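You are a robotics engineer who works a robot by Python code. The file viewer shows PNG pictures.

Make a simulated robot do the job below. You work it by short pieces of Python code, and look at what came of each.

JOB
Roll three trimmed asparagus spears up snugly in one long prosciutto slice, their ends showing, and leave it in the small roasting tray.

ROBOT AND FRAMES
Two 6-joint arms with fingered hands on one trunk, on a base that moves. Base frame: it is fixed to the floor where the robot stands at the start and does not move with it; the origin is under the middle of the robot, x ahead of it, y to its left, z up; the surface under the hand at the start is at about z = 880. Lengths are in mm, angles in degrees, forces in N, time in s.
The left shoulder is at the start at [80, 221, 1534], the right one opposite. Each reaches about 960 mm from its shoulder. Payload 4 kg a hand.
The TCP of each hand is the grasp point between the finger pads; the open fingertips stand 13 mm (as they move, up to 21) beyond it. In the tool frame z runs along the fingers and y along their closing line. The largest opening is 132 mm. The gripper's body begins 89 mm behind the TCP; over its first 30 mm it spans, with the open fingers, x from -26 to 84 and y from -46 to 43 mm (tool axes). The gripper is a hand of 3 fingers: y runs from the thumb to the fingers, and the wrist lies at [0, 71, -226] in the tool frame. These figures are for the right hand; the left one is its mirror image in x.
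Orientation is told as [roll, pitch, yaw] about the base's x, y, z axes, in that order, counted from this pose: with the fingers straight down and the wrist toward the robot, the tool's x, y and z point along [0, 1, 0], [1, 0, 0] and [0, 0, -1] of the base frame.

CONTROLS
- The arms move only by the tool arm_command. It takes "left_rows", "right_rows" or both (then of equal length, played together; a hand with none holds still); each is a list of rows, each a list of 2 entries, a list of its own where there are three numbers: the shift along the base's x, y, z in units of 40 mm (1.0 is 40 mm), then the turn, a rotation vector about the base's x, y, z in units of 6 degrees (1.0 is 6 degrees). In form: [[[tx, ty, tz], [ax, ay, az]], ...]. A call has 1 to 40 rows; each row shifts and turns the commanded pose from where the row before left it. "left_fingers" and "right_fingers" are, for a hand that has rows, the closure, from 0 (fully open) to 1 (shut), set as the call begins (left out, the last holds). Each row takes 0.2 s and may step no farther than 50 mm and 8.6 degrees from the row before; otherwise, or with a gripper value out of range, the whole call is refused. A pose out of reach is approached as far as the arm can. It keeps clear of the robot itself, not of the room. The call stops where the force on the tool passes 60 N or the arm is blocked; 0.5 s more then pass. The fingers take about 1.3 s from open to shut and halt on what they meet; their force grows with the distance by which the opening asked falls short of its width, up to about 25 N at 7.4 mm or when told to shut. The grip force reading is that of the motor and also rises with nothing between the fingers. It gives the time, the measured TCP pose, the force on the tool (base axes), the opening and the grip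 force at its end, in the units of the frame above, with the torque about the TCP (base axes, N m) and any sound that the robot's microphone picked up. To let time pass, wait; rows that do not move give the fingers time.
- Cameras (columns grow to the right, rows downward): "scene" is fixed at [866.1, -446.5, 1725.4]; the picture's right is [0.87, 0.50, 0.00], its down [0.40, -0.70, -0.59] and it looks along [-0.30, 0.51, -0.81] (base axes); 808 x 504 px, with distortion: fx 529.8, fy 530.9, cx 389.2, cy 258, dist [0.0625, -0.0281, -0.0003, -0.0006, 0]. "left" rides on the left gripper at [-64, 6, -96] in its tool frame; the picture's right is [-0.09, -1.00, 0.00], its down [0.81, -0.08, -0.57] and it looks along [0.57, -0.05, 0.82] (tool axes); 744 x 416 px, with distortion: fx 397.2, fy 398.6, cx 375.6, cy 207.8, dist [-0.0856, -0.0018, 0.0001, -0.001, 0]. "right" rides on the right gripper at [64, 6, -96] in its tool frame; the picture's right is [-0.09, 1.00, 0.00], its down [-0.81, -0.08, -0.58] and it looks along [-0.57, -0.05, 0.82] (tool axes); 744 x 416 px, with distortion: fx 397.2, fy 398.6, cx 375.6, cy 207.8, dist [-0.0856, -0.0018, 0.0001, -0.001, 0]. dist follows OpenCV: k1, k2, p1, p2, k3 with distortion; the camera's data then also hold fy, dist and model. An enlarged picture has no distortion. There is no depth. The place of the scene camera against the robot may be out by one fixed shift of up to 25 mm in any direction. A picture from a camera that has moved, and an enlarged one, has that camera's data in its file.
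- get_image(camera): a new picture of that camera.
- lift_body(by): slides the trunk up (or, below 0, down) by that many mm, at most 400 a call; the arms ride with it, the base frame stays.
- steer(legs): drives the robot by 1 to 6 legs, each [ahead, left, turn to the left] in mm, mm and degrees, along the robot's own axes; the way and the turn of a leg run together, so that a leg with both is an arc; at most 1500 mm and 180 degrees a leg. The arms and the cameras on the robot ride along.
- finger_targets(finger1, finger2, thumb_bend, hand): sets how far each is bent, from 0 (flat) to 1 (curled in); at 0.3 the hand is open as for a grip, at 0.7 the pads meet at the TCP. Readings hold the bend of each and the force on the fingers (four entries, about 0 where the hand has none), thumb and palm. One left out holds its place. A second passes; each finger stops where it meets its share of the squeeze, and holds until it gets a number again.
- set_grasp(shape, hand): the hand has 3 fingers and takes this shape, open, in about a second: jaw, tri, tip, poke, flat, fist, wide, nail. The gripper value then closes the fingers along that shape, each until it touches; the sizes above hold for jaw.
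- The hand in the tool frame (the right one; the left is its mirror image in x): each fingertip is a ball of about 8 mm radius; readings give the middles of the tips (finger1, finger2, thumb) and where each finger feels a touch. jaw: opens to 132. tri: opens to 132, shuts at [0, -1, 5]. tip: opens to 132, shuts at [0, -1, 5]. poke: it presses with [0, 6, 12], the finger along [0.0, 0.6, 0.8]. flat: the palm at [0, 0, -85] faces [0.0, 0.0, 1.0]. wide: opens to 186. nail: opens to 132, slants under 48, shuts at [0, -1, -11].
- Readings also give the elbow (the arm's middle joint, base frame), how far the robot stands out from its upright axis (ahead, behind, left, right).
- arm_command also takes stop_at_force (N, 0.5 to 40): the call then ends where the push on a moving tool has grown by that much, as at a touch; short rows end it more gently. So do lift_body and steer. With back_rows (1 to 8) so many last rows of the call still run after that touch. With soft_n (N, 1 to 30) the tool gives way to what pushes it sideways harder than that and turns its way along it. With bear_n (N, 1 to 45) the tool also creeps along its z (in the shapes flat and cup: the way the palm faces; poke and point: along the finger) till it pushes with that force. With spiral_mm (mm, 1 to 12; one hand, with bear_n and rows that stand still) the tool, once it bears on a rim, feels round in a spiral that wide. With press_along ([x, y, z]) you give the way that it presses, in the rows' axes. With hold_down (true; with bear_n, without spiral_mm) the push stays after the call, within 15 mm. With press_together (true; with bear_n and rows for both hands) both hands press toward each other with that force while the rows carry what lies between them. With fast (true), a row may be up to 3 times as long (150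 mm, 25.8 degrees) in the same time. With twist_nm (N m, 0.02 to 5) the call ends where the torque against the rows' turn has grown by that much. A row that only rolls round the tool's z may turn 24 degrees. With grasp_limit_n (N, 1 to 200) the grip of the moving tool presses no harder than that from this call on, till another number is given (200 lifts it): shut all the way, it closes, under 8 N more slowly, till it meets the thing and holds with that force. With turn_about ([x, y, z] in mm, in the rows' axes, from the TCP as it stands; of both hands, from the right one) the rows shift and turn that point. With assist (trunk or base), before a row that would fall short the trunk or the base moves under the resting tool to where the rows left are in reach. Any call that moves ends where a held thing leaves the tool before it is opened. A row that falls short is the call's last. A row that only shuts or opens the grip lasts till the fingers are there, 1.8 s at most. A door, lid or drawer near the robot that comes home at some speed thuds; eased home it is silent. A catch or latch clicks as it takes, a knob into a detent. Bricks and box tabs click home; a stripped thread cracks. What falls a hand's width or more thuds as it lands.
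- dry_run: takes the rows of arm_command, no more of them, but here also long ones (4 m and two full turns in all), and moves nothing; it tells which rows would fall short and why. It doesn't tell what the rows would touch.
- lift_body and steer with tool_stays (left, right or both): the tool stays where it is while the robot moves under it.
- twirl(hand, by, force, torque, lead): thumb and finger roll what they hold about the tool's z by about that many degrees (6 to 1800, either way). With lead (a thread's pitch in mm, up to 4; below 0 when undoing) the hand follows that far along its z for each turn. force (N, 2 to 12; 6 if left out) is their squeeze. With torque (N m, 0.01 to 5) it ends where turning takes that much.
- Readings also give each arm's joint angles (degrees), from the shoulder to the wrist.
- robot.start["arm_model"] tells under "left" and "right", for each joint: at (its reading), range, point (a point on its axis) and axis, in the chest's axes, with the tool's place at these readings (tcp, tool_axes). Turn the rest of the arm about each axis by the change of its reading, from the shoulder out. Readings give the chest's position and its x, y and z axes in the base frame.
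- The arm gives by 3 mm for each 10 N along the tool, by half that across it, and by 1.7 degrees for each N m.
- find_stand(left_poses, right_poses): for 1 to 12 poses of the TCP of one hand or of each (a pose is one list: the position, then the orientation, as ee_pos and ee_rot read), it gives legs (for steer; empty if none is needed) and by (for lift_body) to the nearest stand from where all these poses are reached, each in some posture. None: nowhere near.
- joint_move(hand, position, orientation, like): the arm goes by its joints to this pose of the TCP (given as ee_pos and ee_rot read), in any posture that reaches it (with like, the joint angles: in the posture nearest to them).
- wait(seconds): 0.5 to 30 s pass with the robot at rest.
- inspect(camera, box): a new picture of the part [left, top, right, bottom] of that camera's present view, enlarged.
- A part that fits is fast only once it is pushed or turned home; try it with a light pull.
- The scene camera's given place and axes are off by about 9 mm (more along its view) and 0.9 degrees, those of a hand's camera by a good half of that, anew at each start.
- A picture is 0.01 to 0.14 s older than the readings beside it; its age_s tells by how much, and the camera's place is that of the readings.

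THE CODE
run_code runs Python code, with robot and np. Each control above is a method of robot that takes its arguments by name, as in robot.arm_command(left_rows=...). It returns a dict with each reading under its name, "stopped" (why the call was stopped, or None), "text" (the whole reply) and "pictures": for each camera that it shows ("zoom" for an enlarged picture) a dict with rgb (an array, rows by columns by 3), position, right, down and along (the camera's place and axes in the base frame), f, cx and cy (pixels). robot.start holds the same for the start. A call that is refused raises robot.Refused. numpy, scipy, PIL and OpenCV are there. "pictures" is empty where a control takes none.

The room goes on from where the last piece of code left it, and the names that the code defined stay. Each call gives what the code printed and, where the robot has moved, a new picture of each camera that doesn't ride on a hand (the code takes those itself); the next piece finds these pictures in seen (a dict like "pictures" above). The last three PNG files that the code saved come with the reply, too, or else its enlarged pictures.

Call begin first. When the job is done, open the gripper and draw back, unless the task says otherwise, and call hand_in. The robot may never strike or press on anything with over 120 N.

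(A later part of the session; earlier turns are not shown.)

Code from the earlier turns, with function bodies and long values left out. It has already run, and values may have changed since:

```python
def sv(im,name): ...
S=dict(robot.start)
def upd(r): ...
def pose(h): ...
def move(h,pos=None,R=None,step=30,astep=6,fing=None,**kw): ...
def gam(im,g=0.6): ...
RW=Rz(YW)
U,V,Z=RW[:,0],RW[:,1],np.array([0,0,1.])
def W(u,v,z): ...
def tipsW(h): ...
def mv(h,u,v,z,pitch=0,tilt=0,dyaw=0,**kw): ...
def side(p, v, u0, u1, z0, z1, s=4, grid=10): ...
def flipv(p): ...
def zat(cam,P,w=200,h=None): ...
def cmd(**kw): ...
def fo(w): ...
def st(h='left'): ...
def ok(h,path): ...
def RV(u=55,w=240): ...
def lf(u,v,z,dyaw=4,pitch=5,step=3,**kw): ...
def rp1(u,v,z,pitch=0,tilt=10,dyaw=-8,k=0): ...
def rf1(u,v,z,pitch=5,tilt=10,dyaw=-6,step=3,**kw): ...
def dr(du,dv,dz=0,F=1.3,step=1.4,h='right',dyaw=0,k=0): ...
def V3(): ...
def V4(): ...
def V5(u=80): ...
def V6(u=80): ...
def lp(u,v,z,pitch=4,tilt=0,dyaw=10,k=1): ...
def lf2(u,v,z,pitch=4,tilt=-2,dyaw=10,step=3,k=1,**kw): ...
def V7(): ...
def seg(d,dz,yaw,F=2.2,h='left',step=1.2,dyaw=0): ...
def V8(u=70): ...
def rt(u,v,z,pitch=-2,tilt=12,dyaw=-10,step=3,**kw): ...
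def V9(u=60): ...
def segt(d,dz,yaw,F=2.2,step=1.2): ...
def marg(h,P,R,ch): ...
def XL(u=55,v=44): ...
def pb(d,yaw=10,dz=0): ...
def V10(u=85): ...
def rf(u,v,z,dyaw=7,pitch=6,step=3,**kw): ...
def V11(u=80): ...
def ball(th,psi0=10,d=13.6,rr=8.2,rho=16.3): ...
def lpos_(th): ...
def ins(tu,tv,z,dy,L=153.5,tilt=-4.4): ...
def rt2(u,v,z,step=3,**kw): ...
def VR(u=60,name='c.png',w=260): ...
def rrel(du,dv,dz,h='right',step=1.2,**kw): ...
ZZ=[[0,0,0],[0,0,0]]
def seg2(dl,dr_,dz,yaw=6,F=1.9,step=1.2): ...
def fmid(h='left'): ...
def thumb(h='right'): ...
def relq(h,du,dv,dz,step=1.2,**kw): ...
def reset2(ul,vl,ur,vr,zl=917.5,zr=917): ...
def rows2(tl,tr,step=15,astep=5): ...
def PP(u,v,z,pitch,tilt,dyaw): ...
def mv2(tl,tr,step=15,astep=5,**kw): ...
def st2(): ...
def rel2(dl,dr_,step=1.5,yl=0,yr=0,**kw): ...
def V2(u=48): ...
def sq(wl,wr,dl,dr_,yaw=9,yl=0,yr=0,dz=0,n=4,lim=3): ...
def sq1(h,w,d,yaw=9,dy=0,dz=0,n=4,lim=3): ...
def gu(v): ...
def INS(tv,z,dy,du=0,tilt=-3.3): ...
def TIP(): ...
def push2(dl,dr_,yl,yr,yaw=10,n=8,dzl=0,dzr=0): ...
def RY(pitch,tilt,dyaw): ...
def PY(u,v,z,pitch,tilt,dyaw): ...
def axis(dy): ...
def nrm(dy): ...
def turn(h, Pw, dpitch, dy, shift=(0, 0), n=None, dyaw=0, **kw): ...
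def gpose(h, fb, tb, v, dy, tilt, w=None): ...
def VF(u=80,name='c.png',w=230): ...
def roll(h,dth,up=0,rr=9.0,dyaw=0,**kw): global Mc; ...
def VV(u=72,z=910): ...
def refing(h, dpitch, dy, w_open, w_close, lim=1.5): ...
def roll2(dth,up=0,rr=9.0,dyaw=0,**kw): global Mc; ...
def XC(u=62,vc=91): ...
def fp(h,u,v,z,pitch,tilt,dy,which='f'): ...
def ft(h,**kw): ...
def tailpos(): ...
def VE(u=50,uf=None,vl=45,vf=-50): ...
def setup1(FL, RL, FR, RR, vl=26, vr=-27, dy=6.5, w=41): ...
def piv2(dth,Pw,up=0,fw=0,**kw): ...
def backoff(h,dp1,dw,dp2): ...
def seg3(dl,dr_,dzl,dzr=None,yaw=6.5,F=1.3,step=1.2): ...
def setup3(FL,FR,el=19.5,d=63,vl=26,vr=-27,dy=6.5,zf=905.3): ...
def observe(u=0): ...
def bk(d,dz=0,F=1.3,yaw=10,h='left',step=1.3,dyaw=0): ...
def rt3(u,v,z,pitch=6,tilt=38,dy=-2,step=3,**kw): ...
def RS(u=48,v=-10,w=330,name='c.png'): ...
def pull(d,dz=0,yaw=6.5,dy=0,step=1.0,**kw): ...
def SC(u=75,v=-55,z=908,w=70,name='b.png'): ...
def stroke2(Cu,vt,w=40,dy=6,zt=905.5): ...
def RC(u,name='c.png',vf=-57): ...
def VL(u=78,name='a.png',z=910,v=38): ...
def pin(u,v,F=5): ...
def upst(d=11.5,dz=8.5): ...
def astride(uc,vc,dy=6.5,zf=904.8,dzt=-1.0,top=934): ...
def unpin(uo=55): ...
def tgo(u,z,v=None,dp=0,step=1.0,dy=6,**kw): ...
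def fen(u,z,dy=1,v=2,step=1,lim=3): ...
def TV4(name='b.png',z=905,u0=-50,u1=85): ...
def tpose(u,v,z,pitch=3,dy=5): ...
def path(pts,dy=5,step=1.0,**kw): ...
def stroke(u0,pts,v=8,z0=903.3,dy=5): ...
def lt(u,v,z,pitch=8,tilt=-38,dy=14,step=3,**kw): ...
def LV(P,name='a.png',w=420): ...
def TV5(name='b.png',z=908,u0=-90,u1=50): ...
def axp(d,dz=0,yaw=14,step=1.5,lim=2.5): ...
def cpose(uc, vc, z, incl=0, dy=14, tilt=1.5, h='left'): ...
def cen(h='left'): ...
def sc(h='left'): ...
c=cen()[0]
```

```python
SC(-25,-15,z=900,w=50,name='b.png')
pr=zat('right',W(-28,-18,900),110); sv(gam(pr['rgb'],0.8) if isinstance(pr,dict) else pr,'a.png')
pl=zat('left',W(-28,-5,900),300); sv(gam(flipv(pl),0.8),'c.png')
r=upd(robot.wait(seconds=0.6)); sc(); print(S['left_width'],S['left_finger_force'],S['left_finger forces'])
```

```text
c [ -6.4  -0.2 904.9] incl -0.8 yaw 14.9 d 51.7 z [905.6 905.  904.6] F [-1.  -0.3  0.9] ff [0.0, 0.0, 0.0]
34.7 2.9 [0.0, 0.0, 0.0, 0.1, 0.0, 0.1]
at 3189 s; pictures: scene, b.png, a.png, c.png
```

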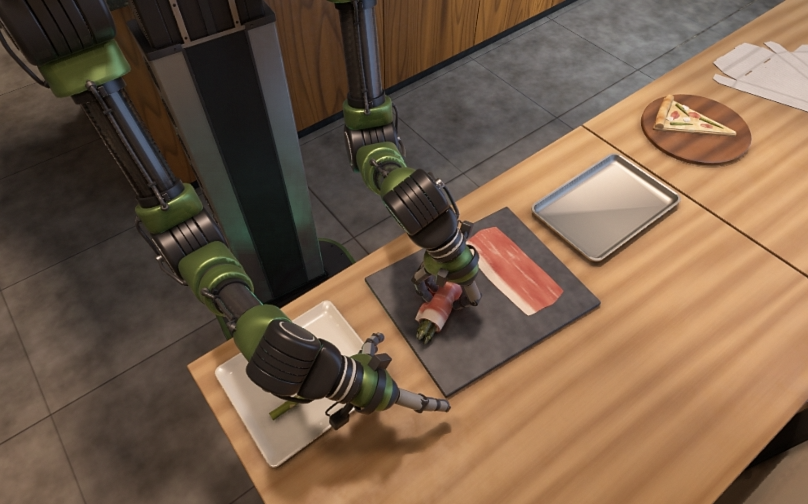

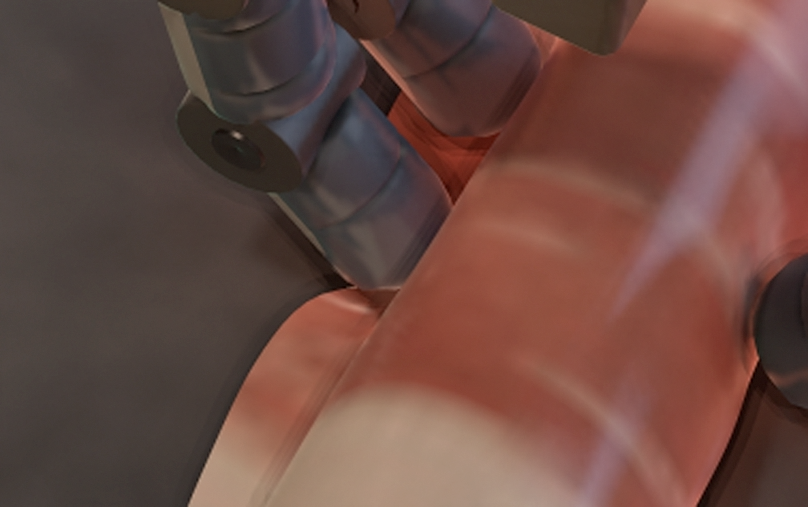

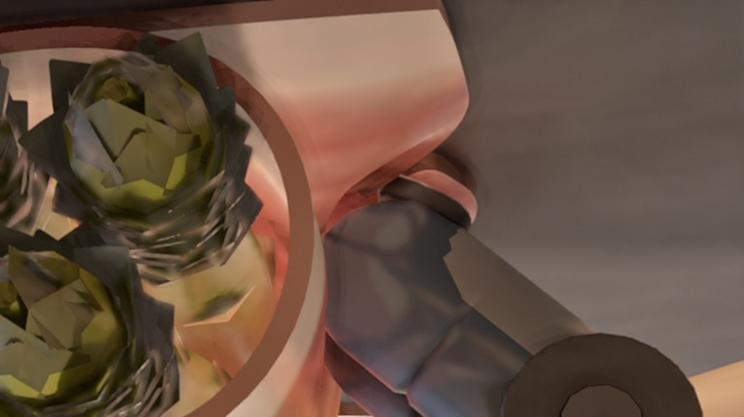

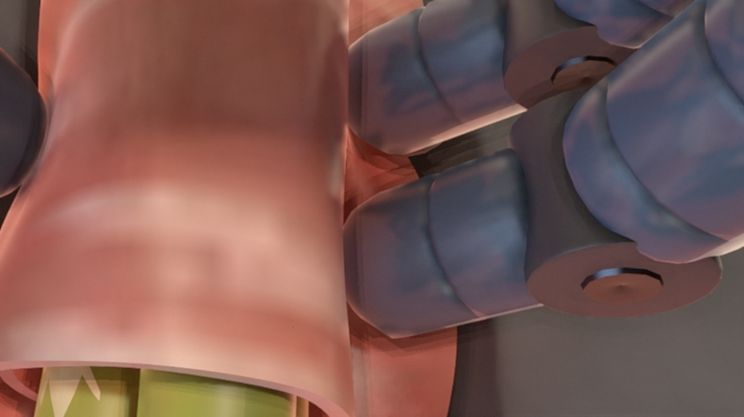

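```python
sq1('left',52,0,n=8,lim=3); sc()
turn('left',thumb('left'),2.2,14); sc()
RC(3); TV5()
```

```text
c [ -6.4  -1.  904.7] incl -1.2 yaw 14.1 d 68.0 z [905.8 905.1 904.1] F [0.1 0.5 0.9] ff [0.0, 0.0, 0.1]
c [ -7.2  -1.5 906.4] incl -3.3 yaw 14.1 d 68.0 z [908.7 908.  904.5] F [ 0.2 -0.1  0. ] ff [0.0, 0.0, 0.0]
at 3192 s; pictures: scene, c.png, b.png
```

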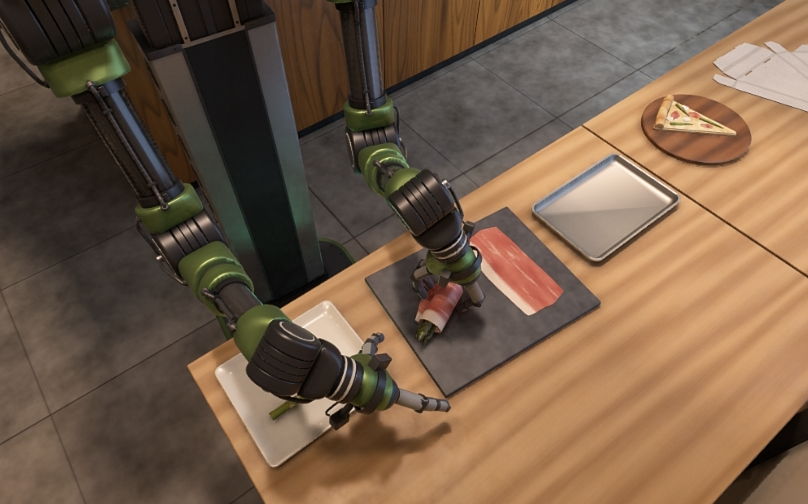

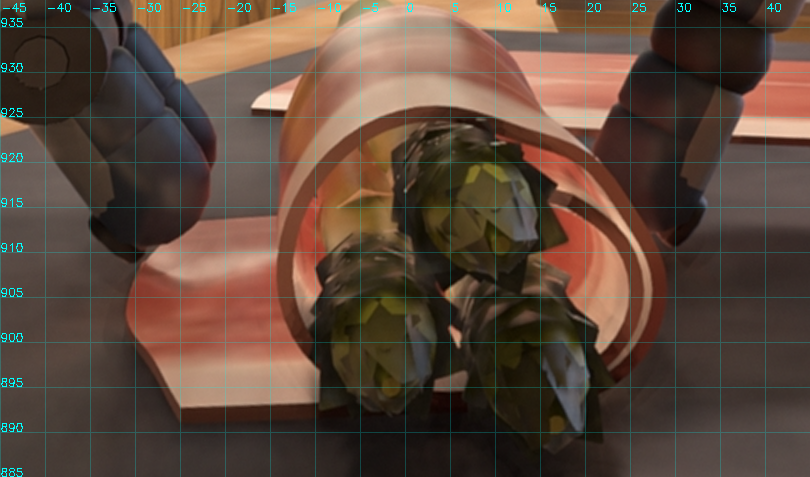

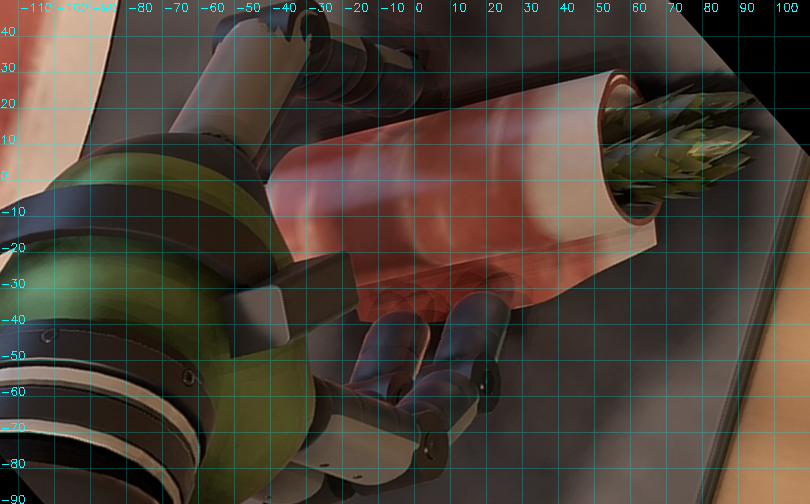

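```python
c=cen()[0]; relq('left',-6-c[0],0,903.4-thumb('left')[2],1.0); sc()
sq1('left',36,0,n=7,lim=3); sc()
sq1('left',20,0,n=7,lim=1.3); sc(); print(S['left_width'],S['left_finger_force'])
RC(3,'a.png')
def tip(dp,fw,dy=14,dz=0):
    turn('left',fmid('left'),dp,dy,shift=(-fw,dz)); sc(); print('w',S['left_width'],S['left_finger_force'])
tip(-12,4)
RC(0,'c.png')
```

```text
c [ -6.3  -1.9 904.8] incl -3.4 yaw 14.1 d 68.0 z [907.2 906.5 902.8] F [-0.2  0.5  0. ] ff [0.1, 0.0, 0.0]
c [ -6.1  -1.2 904.7] incl -2.9 yaw 13.0 d 53.1 z [905.9 906.3 903.4] F [0.4 0.6 0.1] ff [0.0, 0.0, 0.1]
c [ -5.2  -1.2 904.9] incl -2.6 yaw 13.1 d 48.1 z [905.8 906.1 903.8] F [0.2 0.6 2.1] ff [0.0, 0.0, 0.0]
29.5 0.9
c [ -9.2  -1.5 909.4] incl 9.3 yaw 13.0 d 47.3 z [905.5 905.6 913.2] F [ 0.  -0.1 -0.5] ff [0.0, 0.0, 0.0]
w 29.5 1.3
at 3199 s; pictures: scene, a.png, c.png
```

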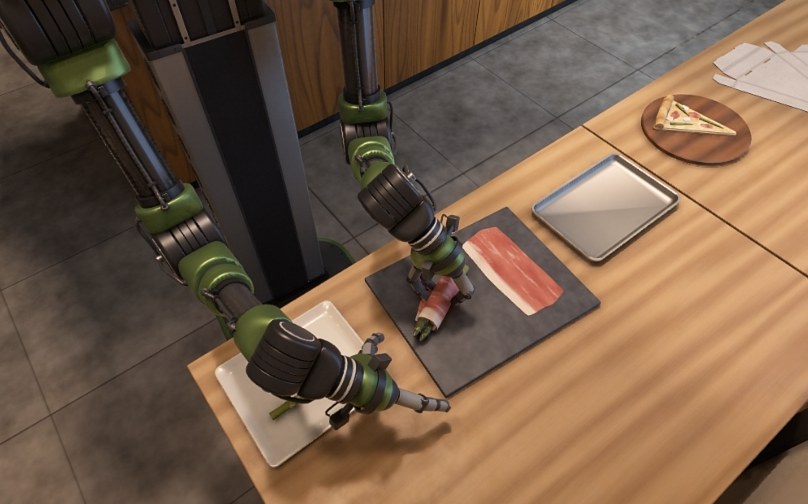

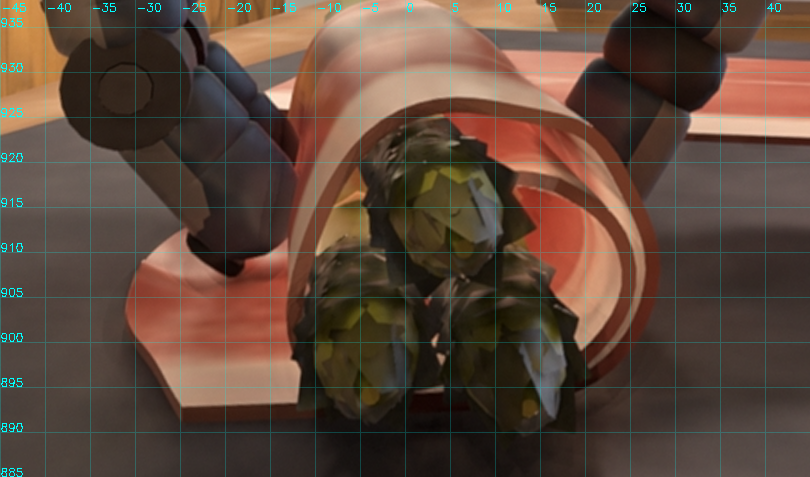

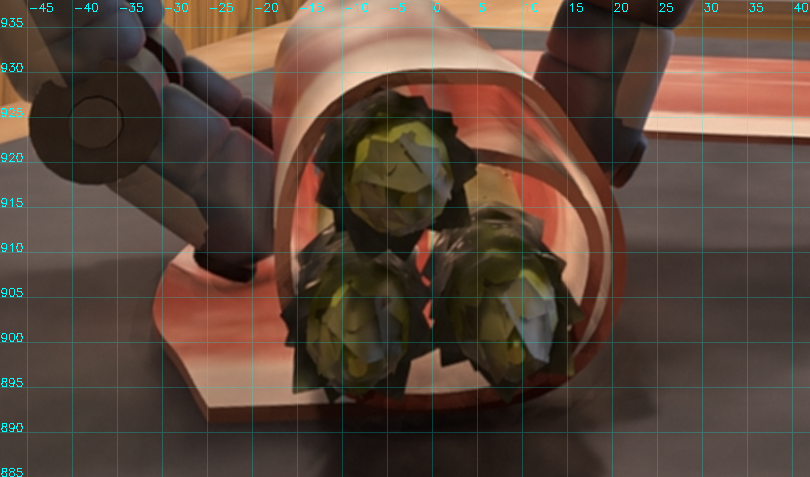

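```python
tip(11.5,-2)
print(S['left_bend'])
b=S['left_bend']
ft('left',thumb_bend=b[2]-9/166,finger1=b[0]-2/166,finger2=b[1]-2/166); sc()
RC(0,'a.png')
turn('left',fmid('left'),-14,14); sc()
RC(0,'c.png')
```

```text
c [ -7.2  -1.8 906.2] incl -2.0 yaw 13.1 d 46.6 z [906.8 907.2 905.4] F [ 1.5 -0.1  4. ] ff [0.1, 0.0, 0.0]
w 29.2 0.6
[0.62, 0.61, 0.6]
left thumb [ 23.2   6.3 902.1] fing [-33.   -7.8 904.8] w 43.5 gf 0.1 F [ 0.4 -0.5 -0.3] ff [0.0, 0.1, 0.2]
[0.6, 0.59, 0.56] [[-12.0, 24.7, 5.8], [11.9, 25.7, 4.6], [-0.4, -32.8, 4.0]]
c [ -4.9  -0.7 903.5] incl -2.6 yaw 14.1 d 58.0 z [904.5 905.1 902.1] F [ 0.4 -0.5 -0.3] ff [0.0, 0.1, 0.2]
c [ -4.2  -1.1 912.8] incl 11.2 yaw 13.3 d 60.7 z [906.7 907.1 918.7] F [ 0.1  0.5 -0.3] ff [0.0, 0.0, 0.0]
at 3207 s; pictures: scene, a.png, c.png
```

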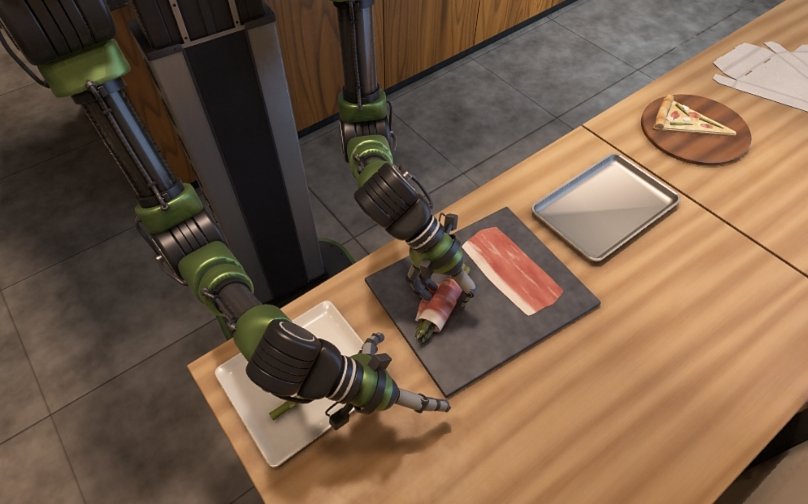

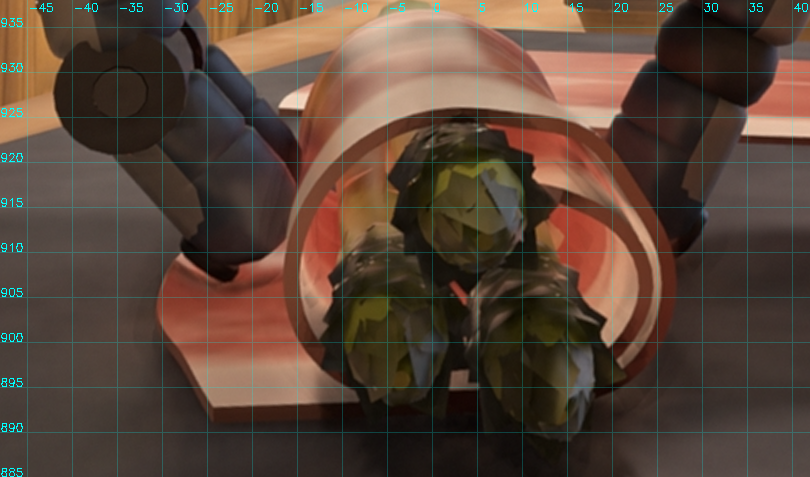

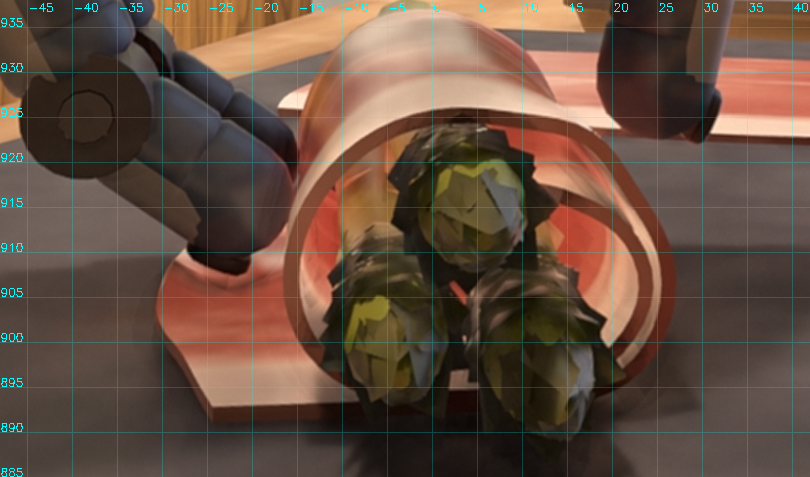

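```python
sq1('left',32,-4.2,yaw=14,n=7,lim=2); sc()
sq1('left',20,0,n=5,lim=1.5); sc(); print(S['left_width'],S['left_finger_force'])
RC(0,'a.png')
tip(7,0); RC(0,'b.png')
```

```text
c [ -9.8  -1.7 912.4] incl 11.6 yaw 13.3 d 46.6 z [908.  907.5 917.1] F [ 0.1 -0.6  1.2] ff [0.1, 0.0, 0.0]
c [ -9.5  -1.9 912.4] incl 11.7 yaw 14.2 d 45.4 z [908.1 907.5 917. ] F [0.3 0.3 1.2] ff [0.1, 0.1, 0.0]
29.0 1.4
c [ -9.5  -1.2 911.5] incl 5.3 yaw 14.3 d 45.4 z [909.7 909.  913.6] F [1.5 0.6 3. ] ff [0.0, 0.0, 0.0]
w 29.7 1.9
at 3212 s; pictures: scene, a.png, b.png
```

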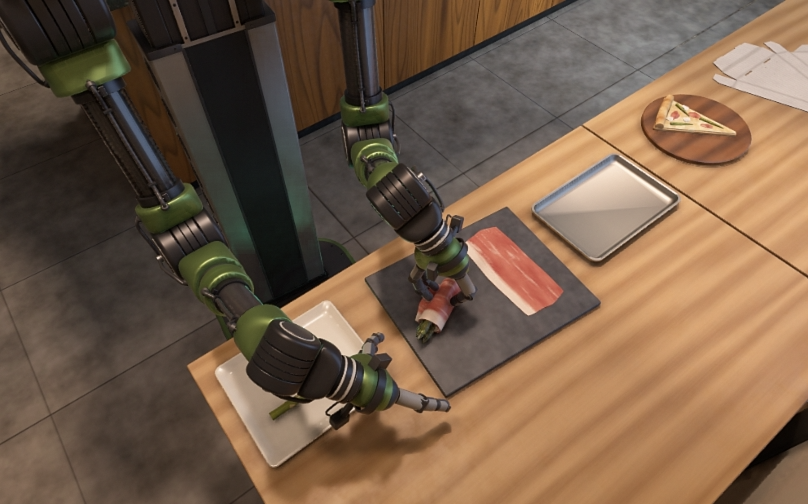

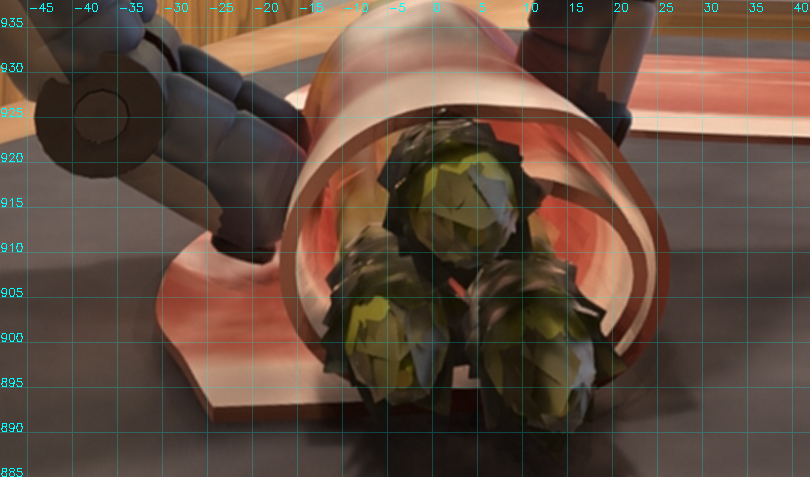

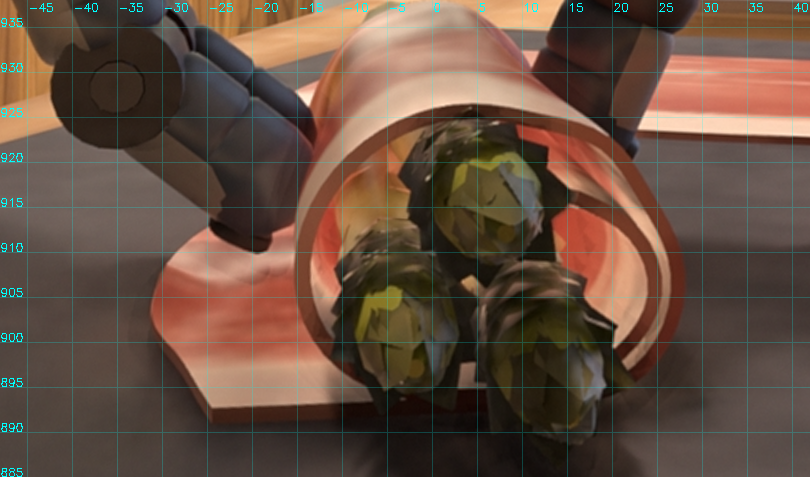

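```python
sq1('left',50,1,yaw=14,dz=1.5,n=7,lim=3); sc()
relq('left',0,0,30,3); sc()
mv('left',-15,50,978,0,-10,14,fing=fo(41))
mv('left',-45,165,978,0,-42,14); mv('left',-45,165,932,0,-42,14)
TV5('b.png'); RC(3)
pl=zat('left',W(-22,55,908),260); sv(gam(side(pl,80,-70,10,885,938,s=9,grid=5),0.8),'a.png')
print(ok('left',[cpose(10,5,960,-20),cpose(10,5,920,-20),cpose(-25,-3,918,-20),cpose(-35,-5,915,0)]))
```

```text
c [-12.2  -2.9 909.4] incl 4.6 yaw 13.6 d 66.7 z [906.8 906.6 912.1] F [-0.2 -0.1  0.1] ff [0.1, 0.0, 0.0]
c [-10.8  -3.3 942.1] incl 4.6 yaw 13.6 d 66.7 z [939.5 939.3 944.8] F [-0.2 -0.   0.6] ff [0.0, 0.0, 0.0]
(11, 'every row is in reach')
at 3221 s; pictures: scene, b.png, c.png, a.png
```

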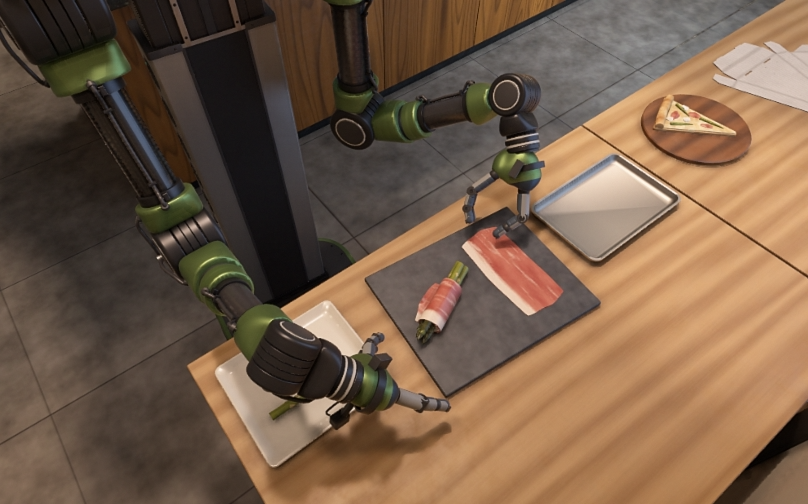

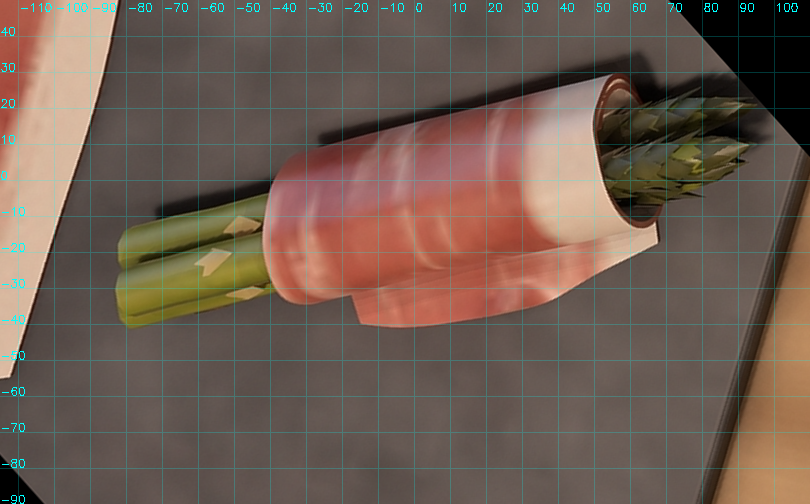

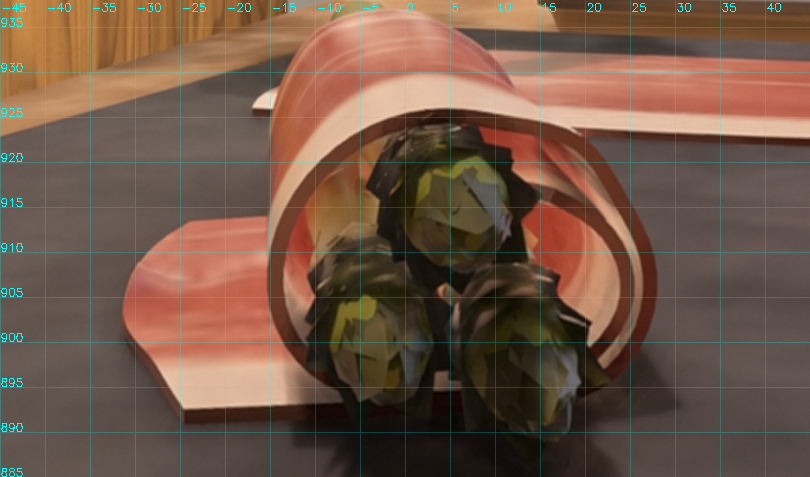

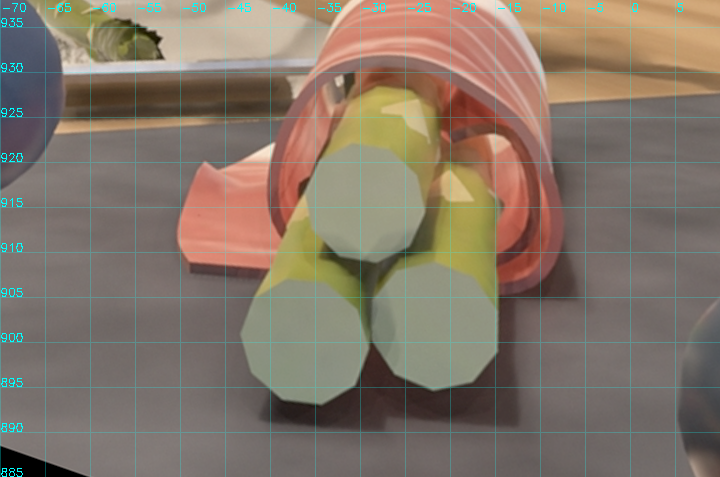

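```python
def fpose(u,v,z,incl,dy=14,tilt=1.5):
    P,R=cpose(0,0,0,incl,dy,tilt); T=np.array(S['left_fingertips']); return W(u,v,z)-R@((T[0]+T[1])/2),R
mv('left',-45,165,978,0,-42,14); mv('left',5,50,978,8,-10,14)
move('left',*fpose(-5.5,0,955,-20),step=8,astep=4)
move('left',*fpose(-5.5,0,940,-20),step=2.5,astep=3,stop_at_force=2); sc(); print(fmid('left'))
RC(3,'a.png'); TV5()
```

```text
c [ 21.4   5.7 931.8] incl -19.9 yaw 13.4 d 57.9 z [941.7 941.5 921.9] F [ 0.7 -0.1 -0.8] ff [0.0, 0.0, 0.0]
[ -5.   -0.6 941.6]
at 3228 s; pictures: scene, a.png, b.png
```

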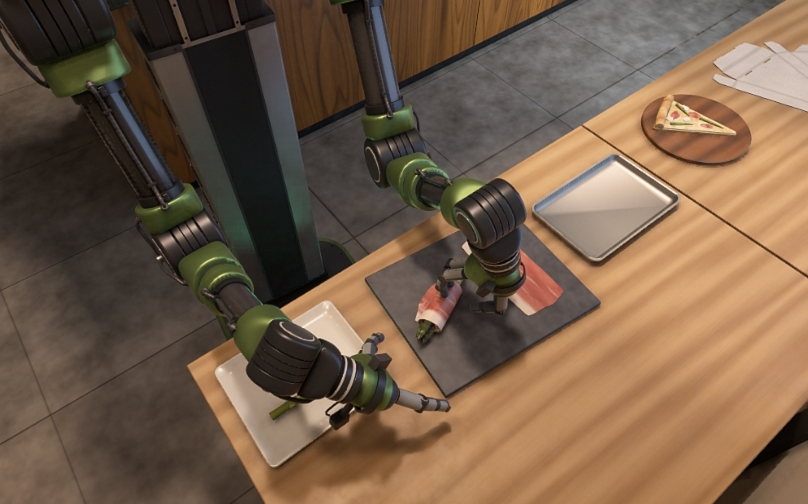

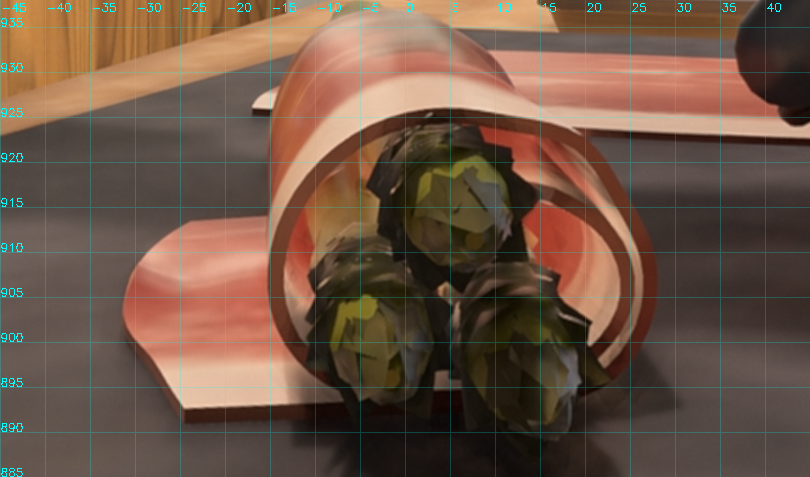

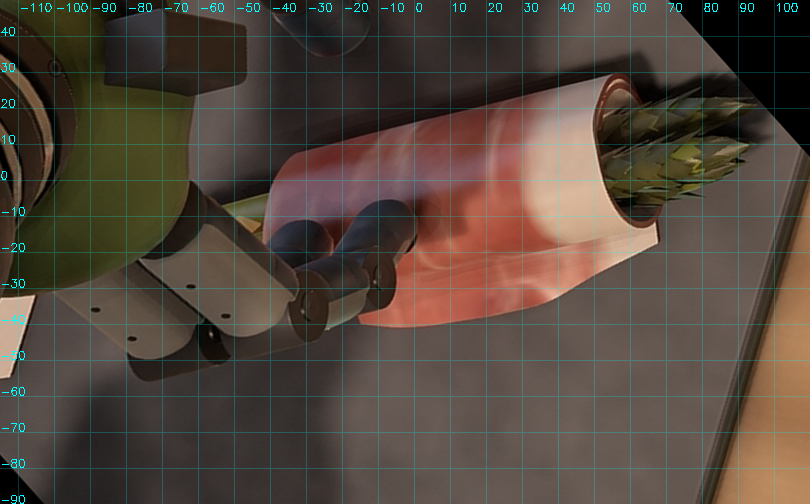

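```python
def R2(u,name='c.png',vf=-58):
    pr=zat('right',W(u,vf,916),300); sv(side(pr,vf,u-50,u+50,885,950,s=8,grid=5),name)
R2(5,'a.png')
relq('left',0,0,-5,1.0,stop_at_force=2); sc()
cmd(left_rows=[ZZ]*4,bear_n=1.2,press_along=[0,0,-1]); sc(); print(fmid('left'))
R2(5)
```

```text
c [ 20.9   6.8 925.7] incl -19.9 yaw 13.4 d 57.9 z [935.6 935.4 915.8] F [-0.4  0.  -0.9] ff [0.0, 0.0, 0.0]
c [ 21.6   7.2 923.4] incl -19.9 yaw 13.4 d 57.9 z [933.3 933.1 913.5] F [-1.1  0.5 -0.1] ff [0.1, 0.0, 0.1]
[ -4.9   0.9 933.2]
at 3230 s; pictures: scene, a.png, c.png
```

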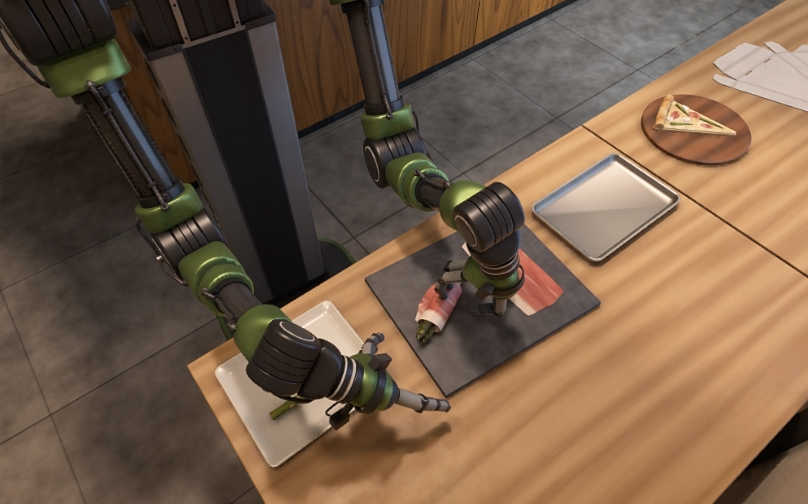

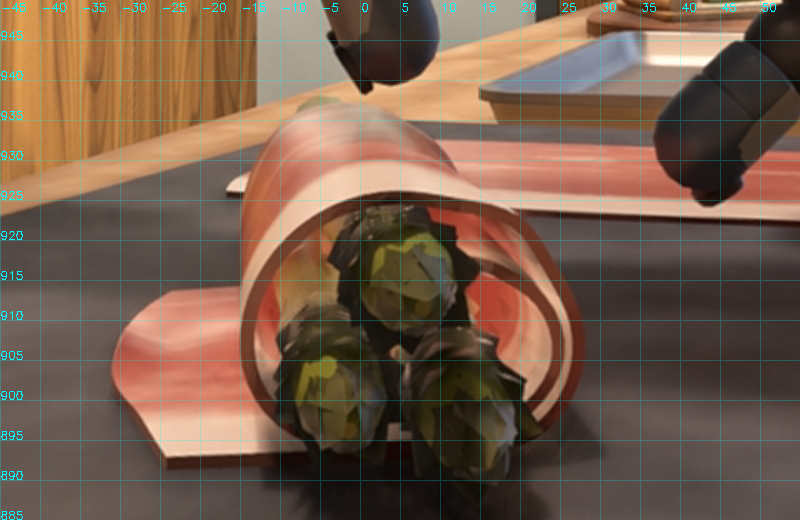

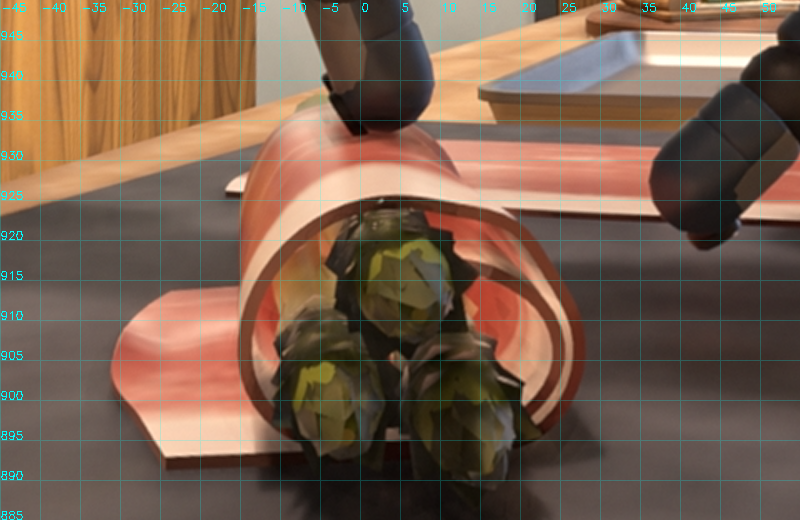

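```python
seg(9,1.2,14,F=1.2,step=1.5); sc()
R2(0)
```

```text
[[-16.8, 10.2, 935.3], [-10.6, -12.4, 935.1]] F [ 0.2 -0.9  0.9]
c [ 12.8   5.2 925.3] incl -20.0 yaw 13.3 d 57.9 z [935.3 935.1 915.4] F [ 0.2 -0.9  0.9] ff [0.0, 0.1, 0.1]
at 3232 s; pictures: scene, c.png
```

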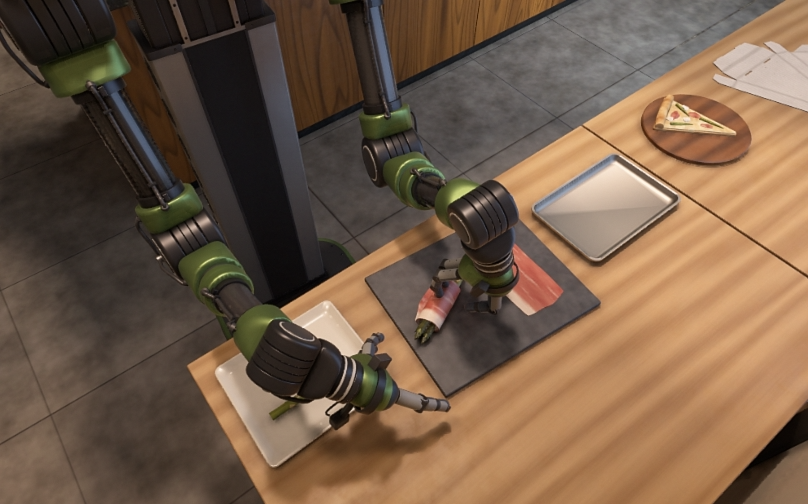

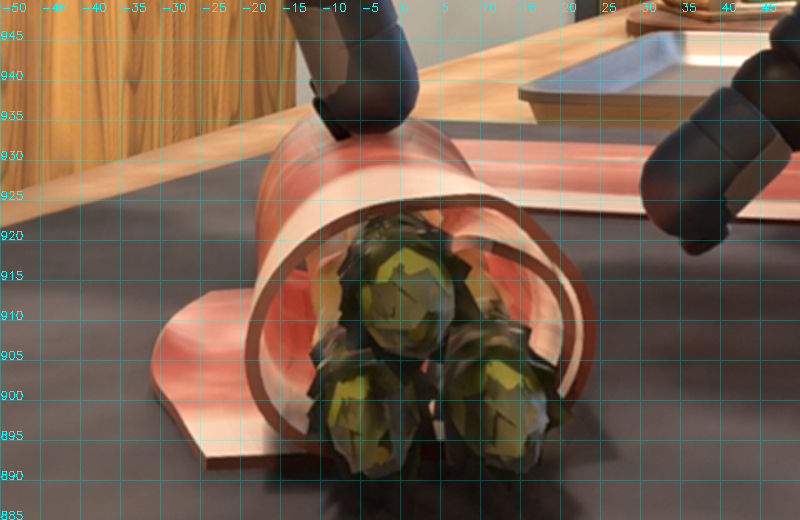

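```python
seg(9,0,14,F=1.2,step=1.5); sc()
R2(-3)
```

```text
[[-24.9, 6.3, 930.9], [-18.7, -16.3, 930.6]] F [-0.4  0.4 -0.9]
c [  4.7   1.3 920.9] incl -19.9 yaw 13.3 d 57.9 z [930.9 930.6 911. ] F [-0.4  0.4 -0.9] ff [0.0, 0.1, 0.0]
at 3234 s; pictures: scene, c.png
```

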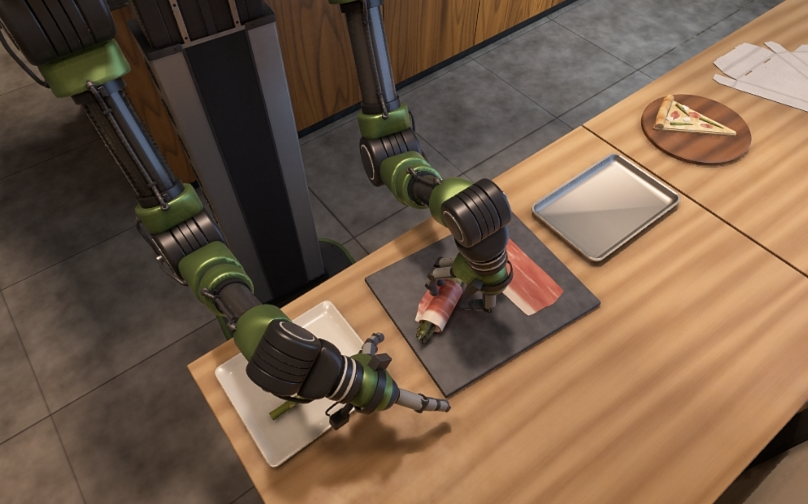

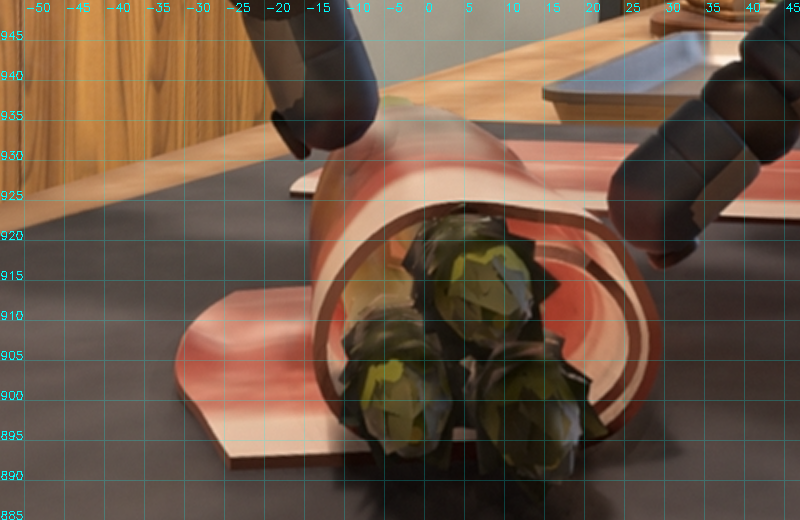

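```python
relq('left',-3,0,6,2); relq('left',0,0,25,5)
cmd(left_rows=[ZZ]*6,left_fingers=fo(95),grasp_limit_n=8)
def tp2(u,v,z,pitch=3,dy=14): return fp('left',u,v,z,pitch,1.5,dy,which='t')
move('left',*tp2(12,2,955),step=8,astep=4)
move('left',*tp2(10,2,935),step=3,astep=4,stop_at_force=2)
move('left',*tp2(4,1,929.5),step=1,astep=4,stop_at_force=2); st('left')
R2(3)
```

```text
left thumb [  3.9  -0.1 929.5] fing [-106.1  -27.7  933.1] w 96.8 gf 0.0 F [-0.1 -0.8  0.5] ff [0.1, 0.0, 0.0]
at 3245 s; pictures: scene, c.png
```

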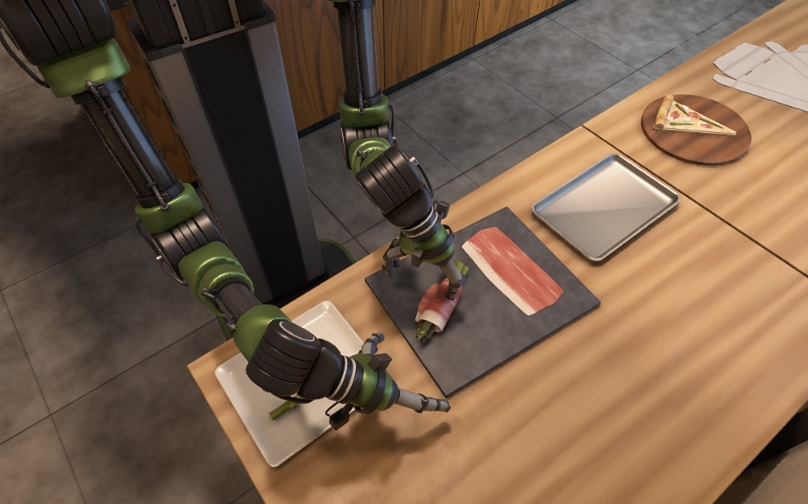

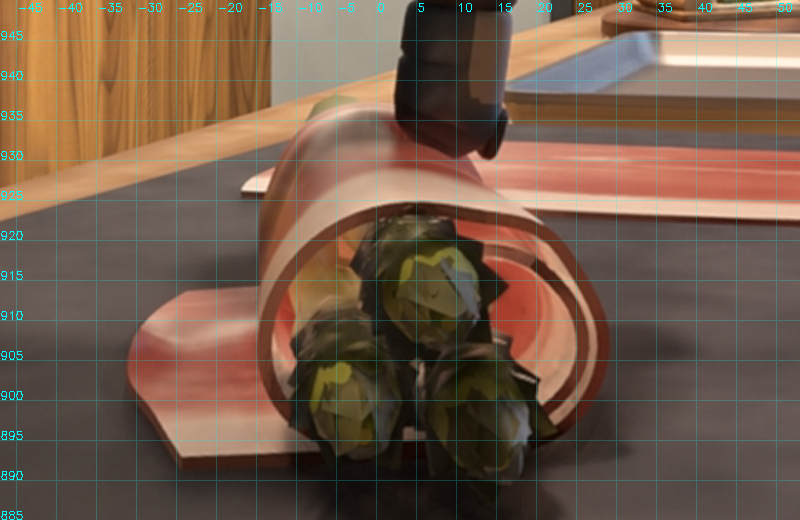

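```python
def tseg(d,dz,F=1.3,dy=14,step=1.3,dp=0):
    n=max(2,int(np.ceil(np.hypot(d,dz)/step))); v=-nrm(dy)*d+Z*dz; P,R=pose('left')
    kw=dict(bear_n=F,press_along=[0,0,-1]) if F else {}
    cmd(left_rows=[[list(v/n/40),list(axis(dy)*dp/n/6)]]*n,turn_about=list(W(*thumb('left'))-P),**kw); st('left')
tseg(8,1.5,F=1.2)
R2(0,'a.png')
```

```text
left thumb [ -3.4  -1.1 929.3] fing [-113.3  -28.9  932.7] w 97.4 gf 0.1 F [1.4 0.3 3.1] ff [0.0, 0.1, 0.0]
at 3247 s; pictures: scene, a.png
```

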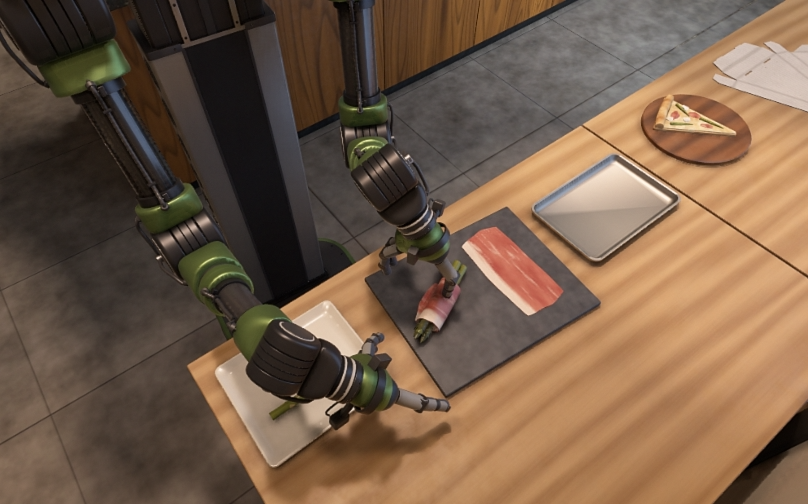

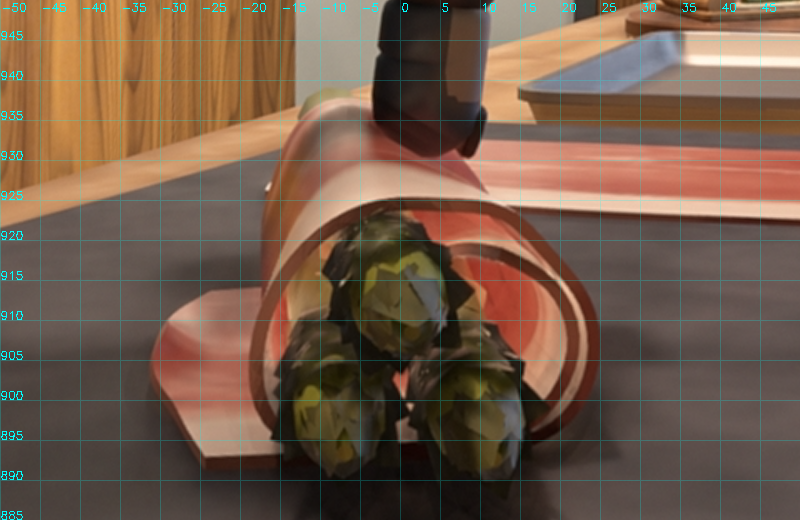

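```python
tseg(7,3.0,F=1.4)
R2(-3,'a.png')
```

```text
left thumb [-10.4  -2.2 931.9] fing [-120.4  -29.4  935.9] w 98.7 gf 0.1 F [0.8 0.1 3.3] ff [0.1, 0.0, 0.1]
at 3249 s; pictures: scene, a.png
```

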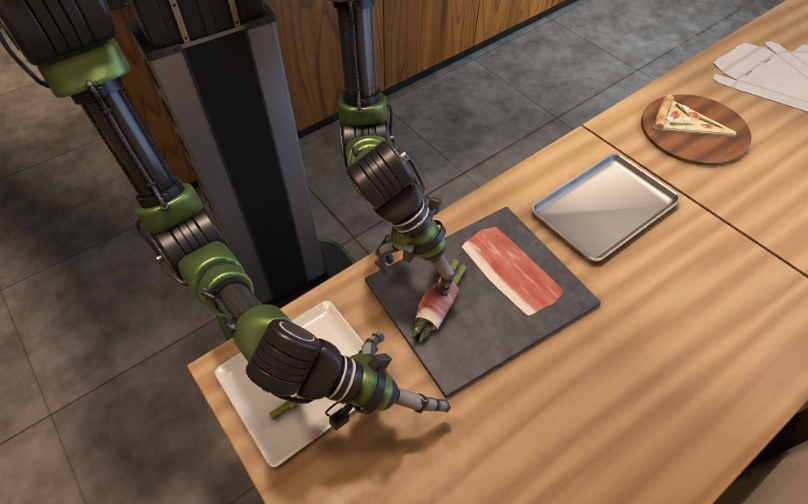

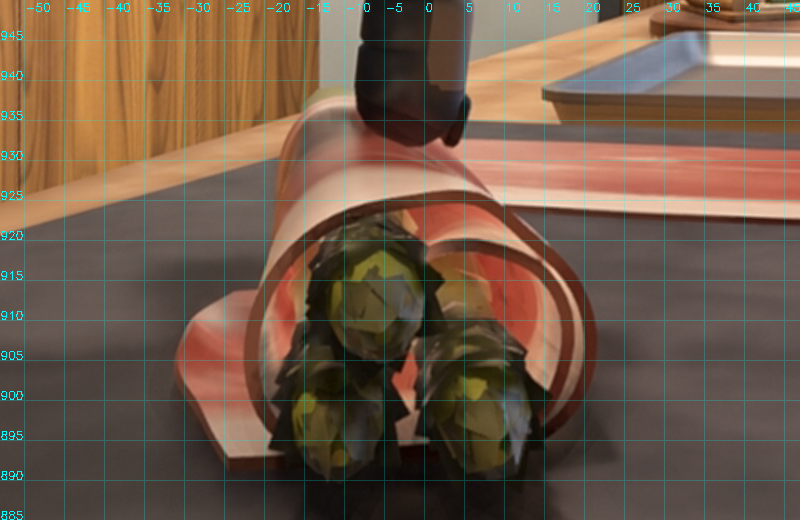

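```python
tseg(8,1.5,F=1.4)
R2(-6,'a.png'); TV5()
```

```text
left thumb [-18.   -4.  930.6] fing [-128.1  -31.4  934.7] w 96.2 gf 0.1 F [-0.1 -0.1  1.3] ff [0.0, 0.0, 0.0]
at 3251 s; pictures: scene, a.png, b.png
```

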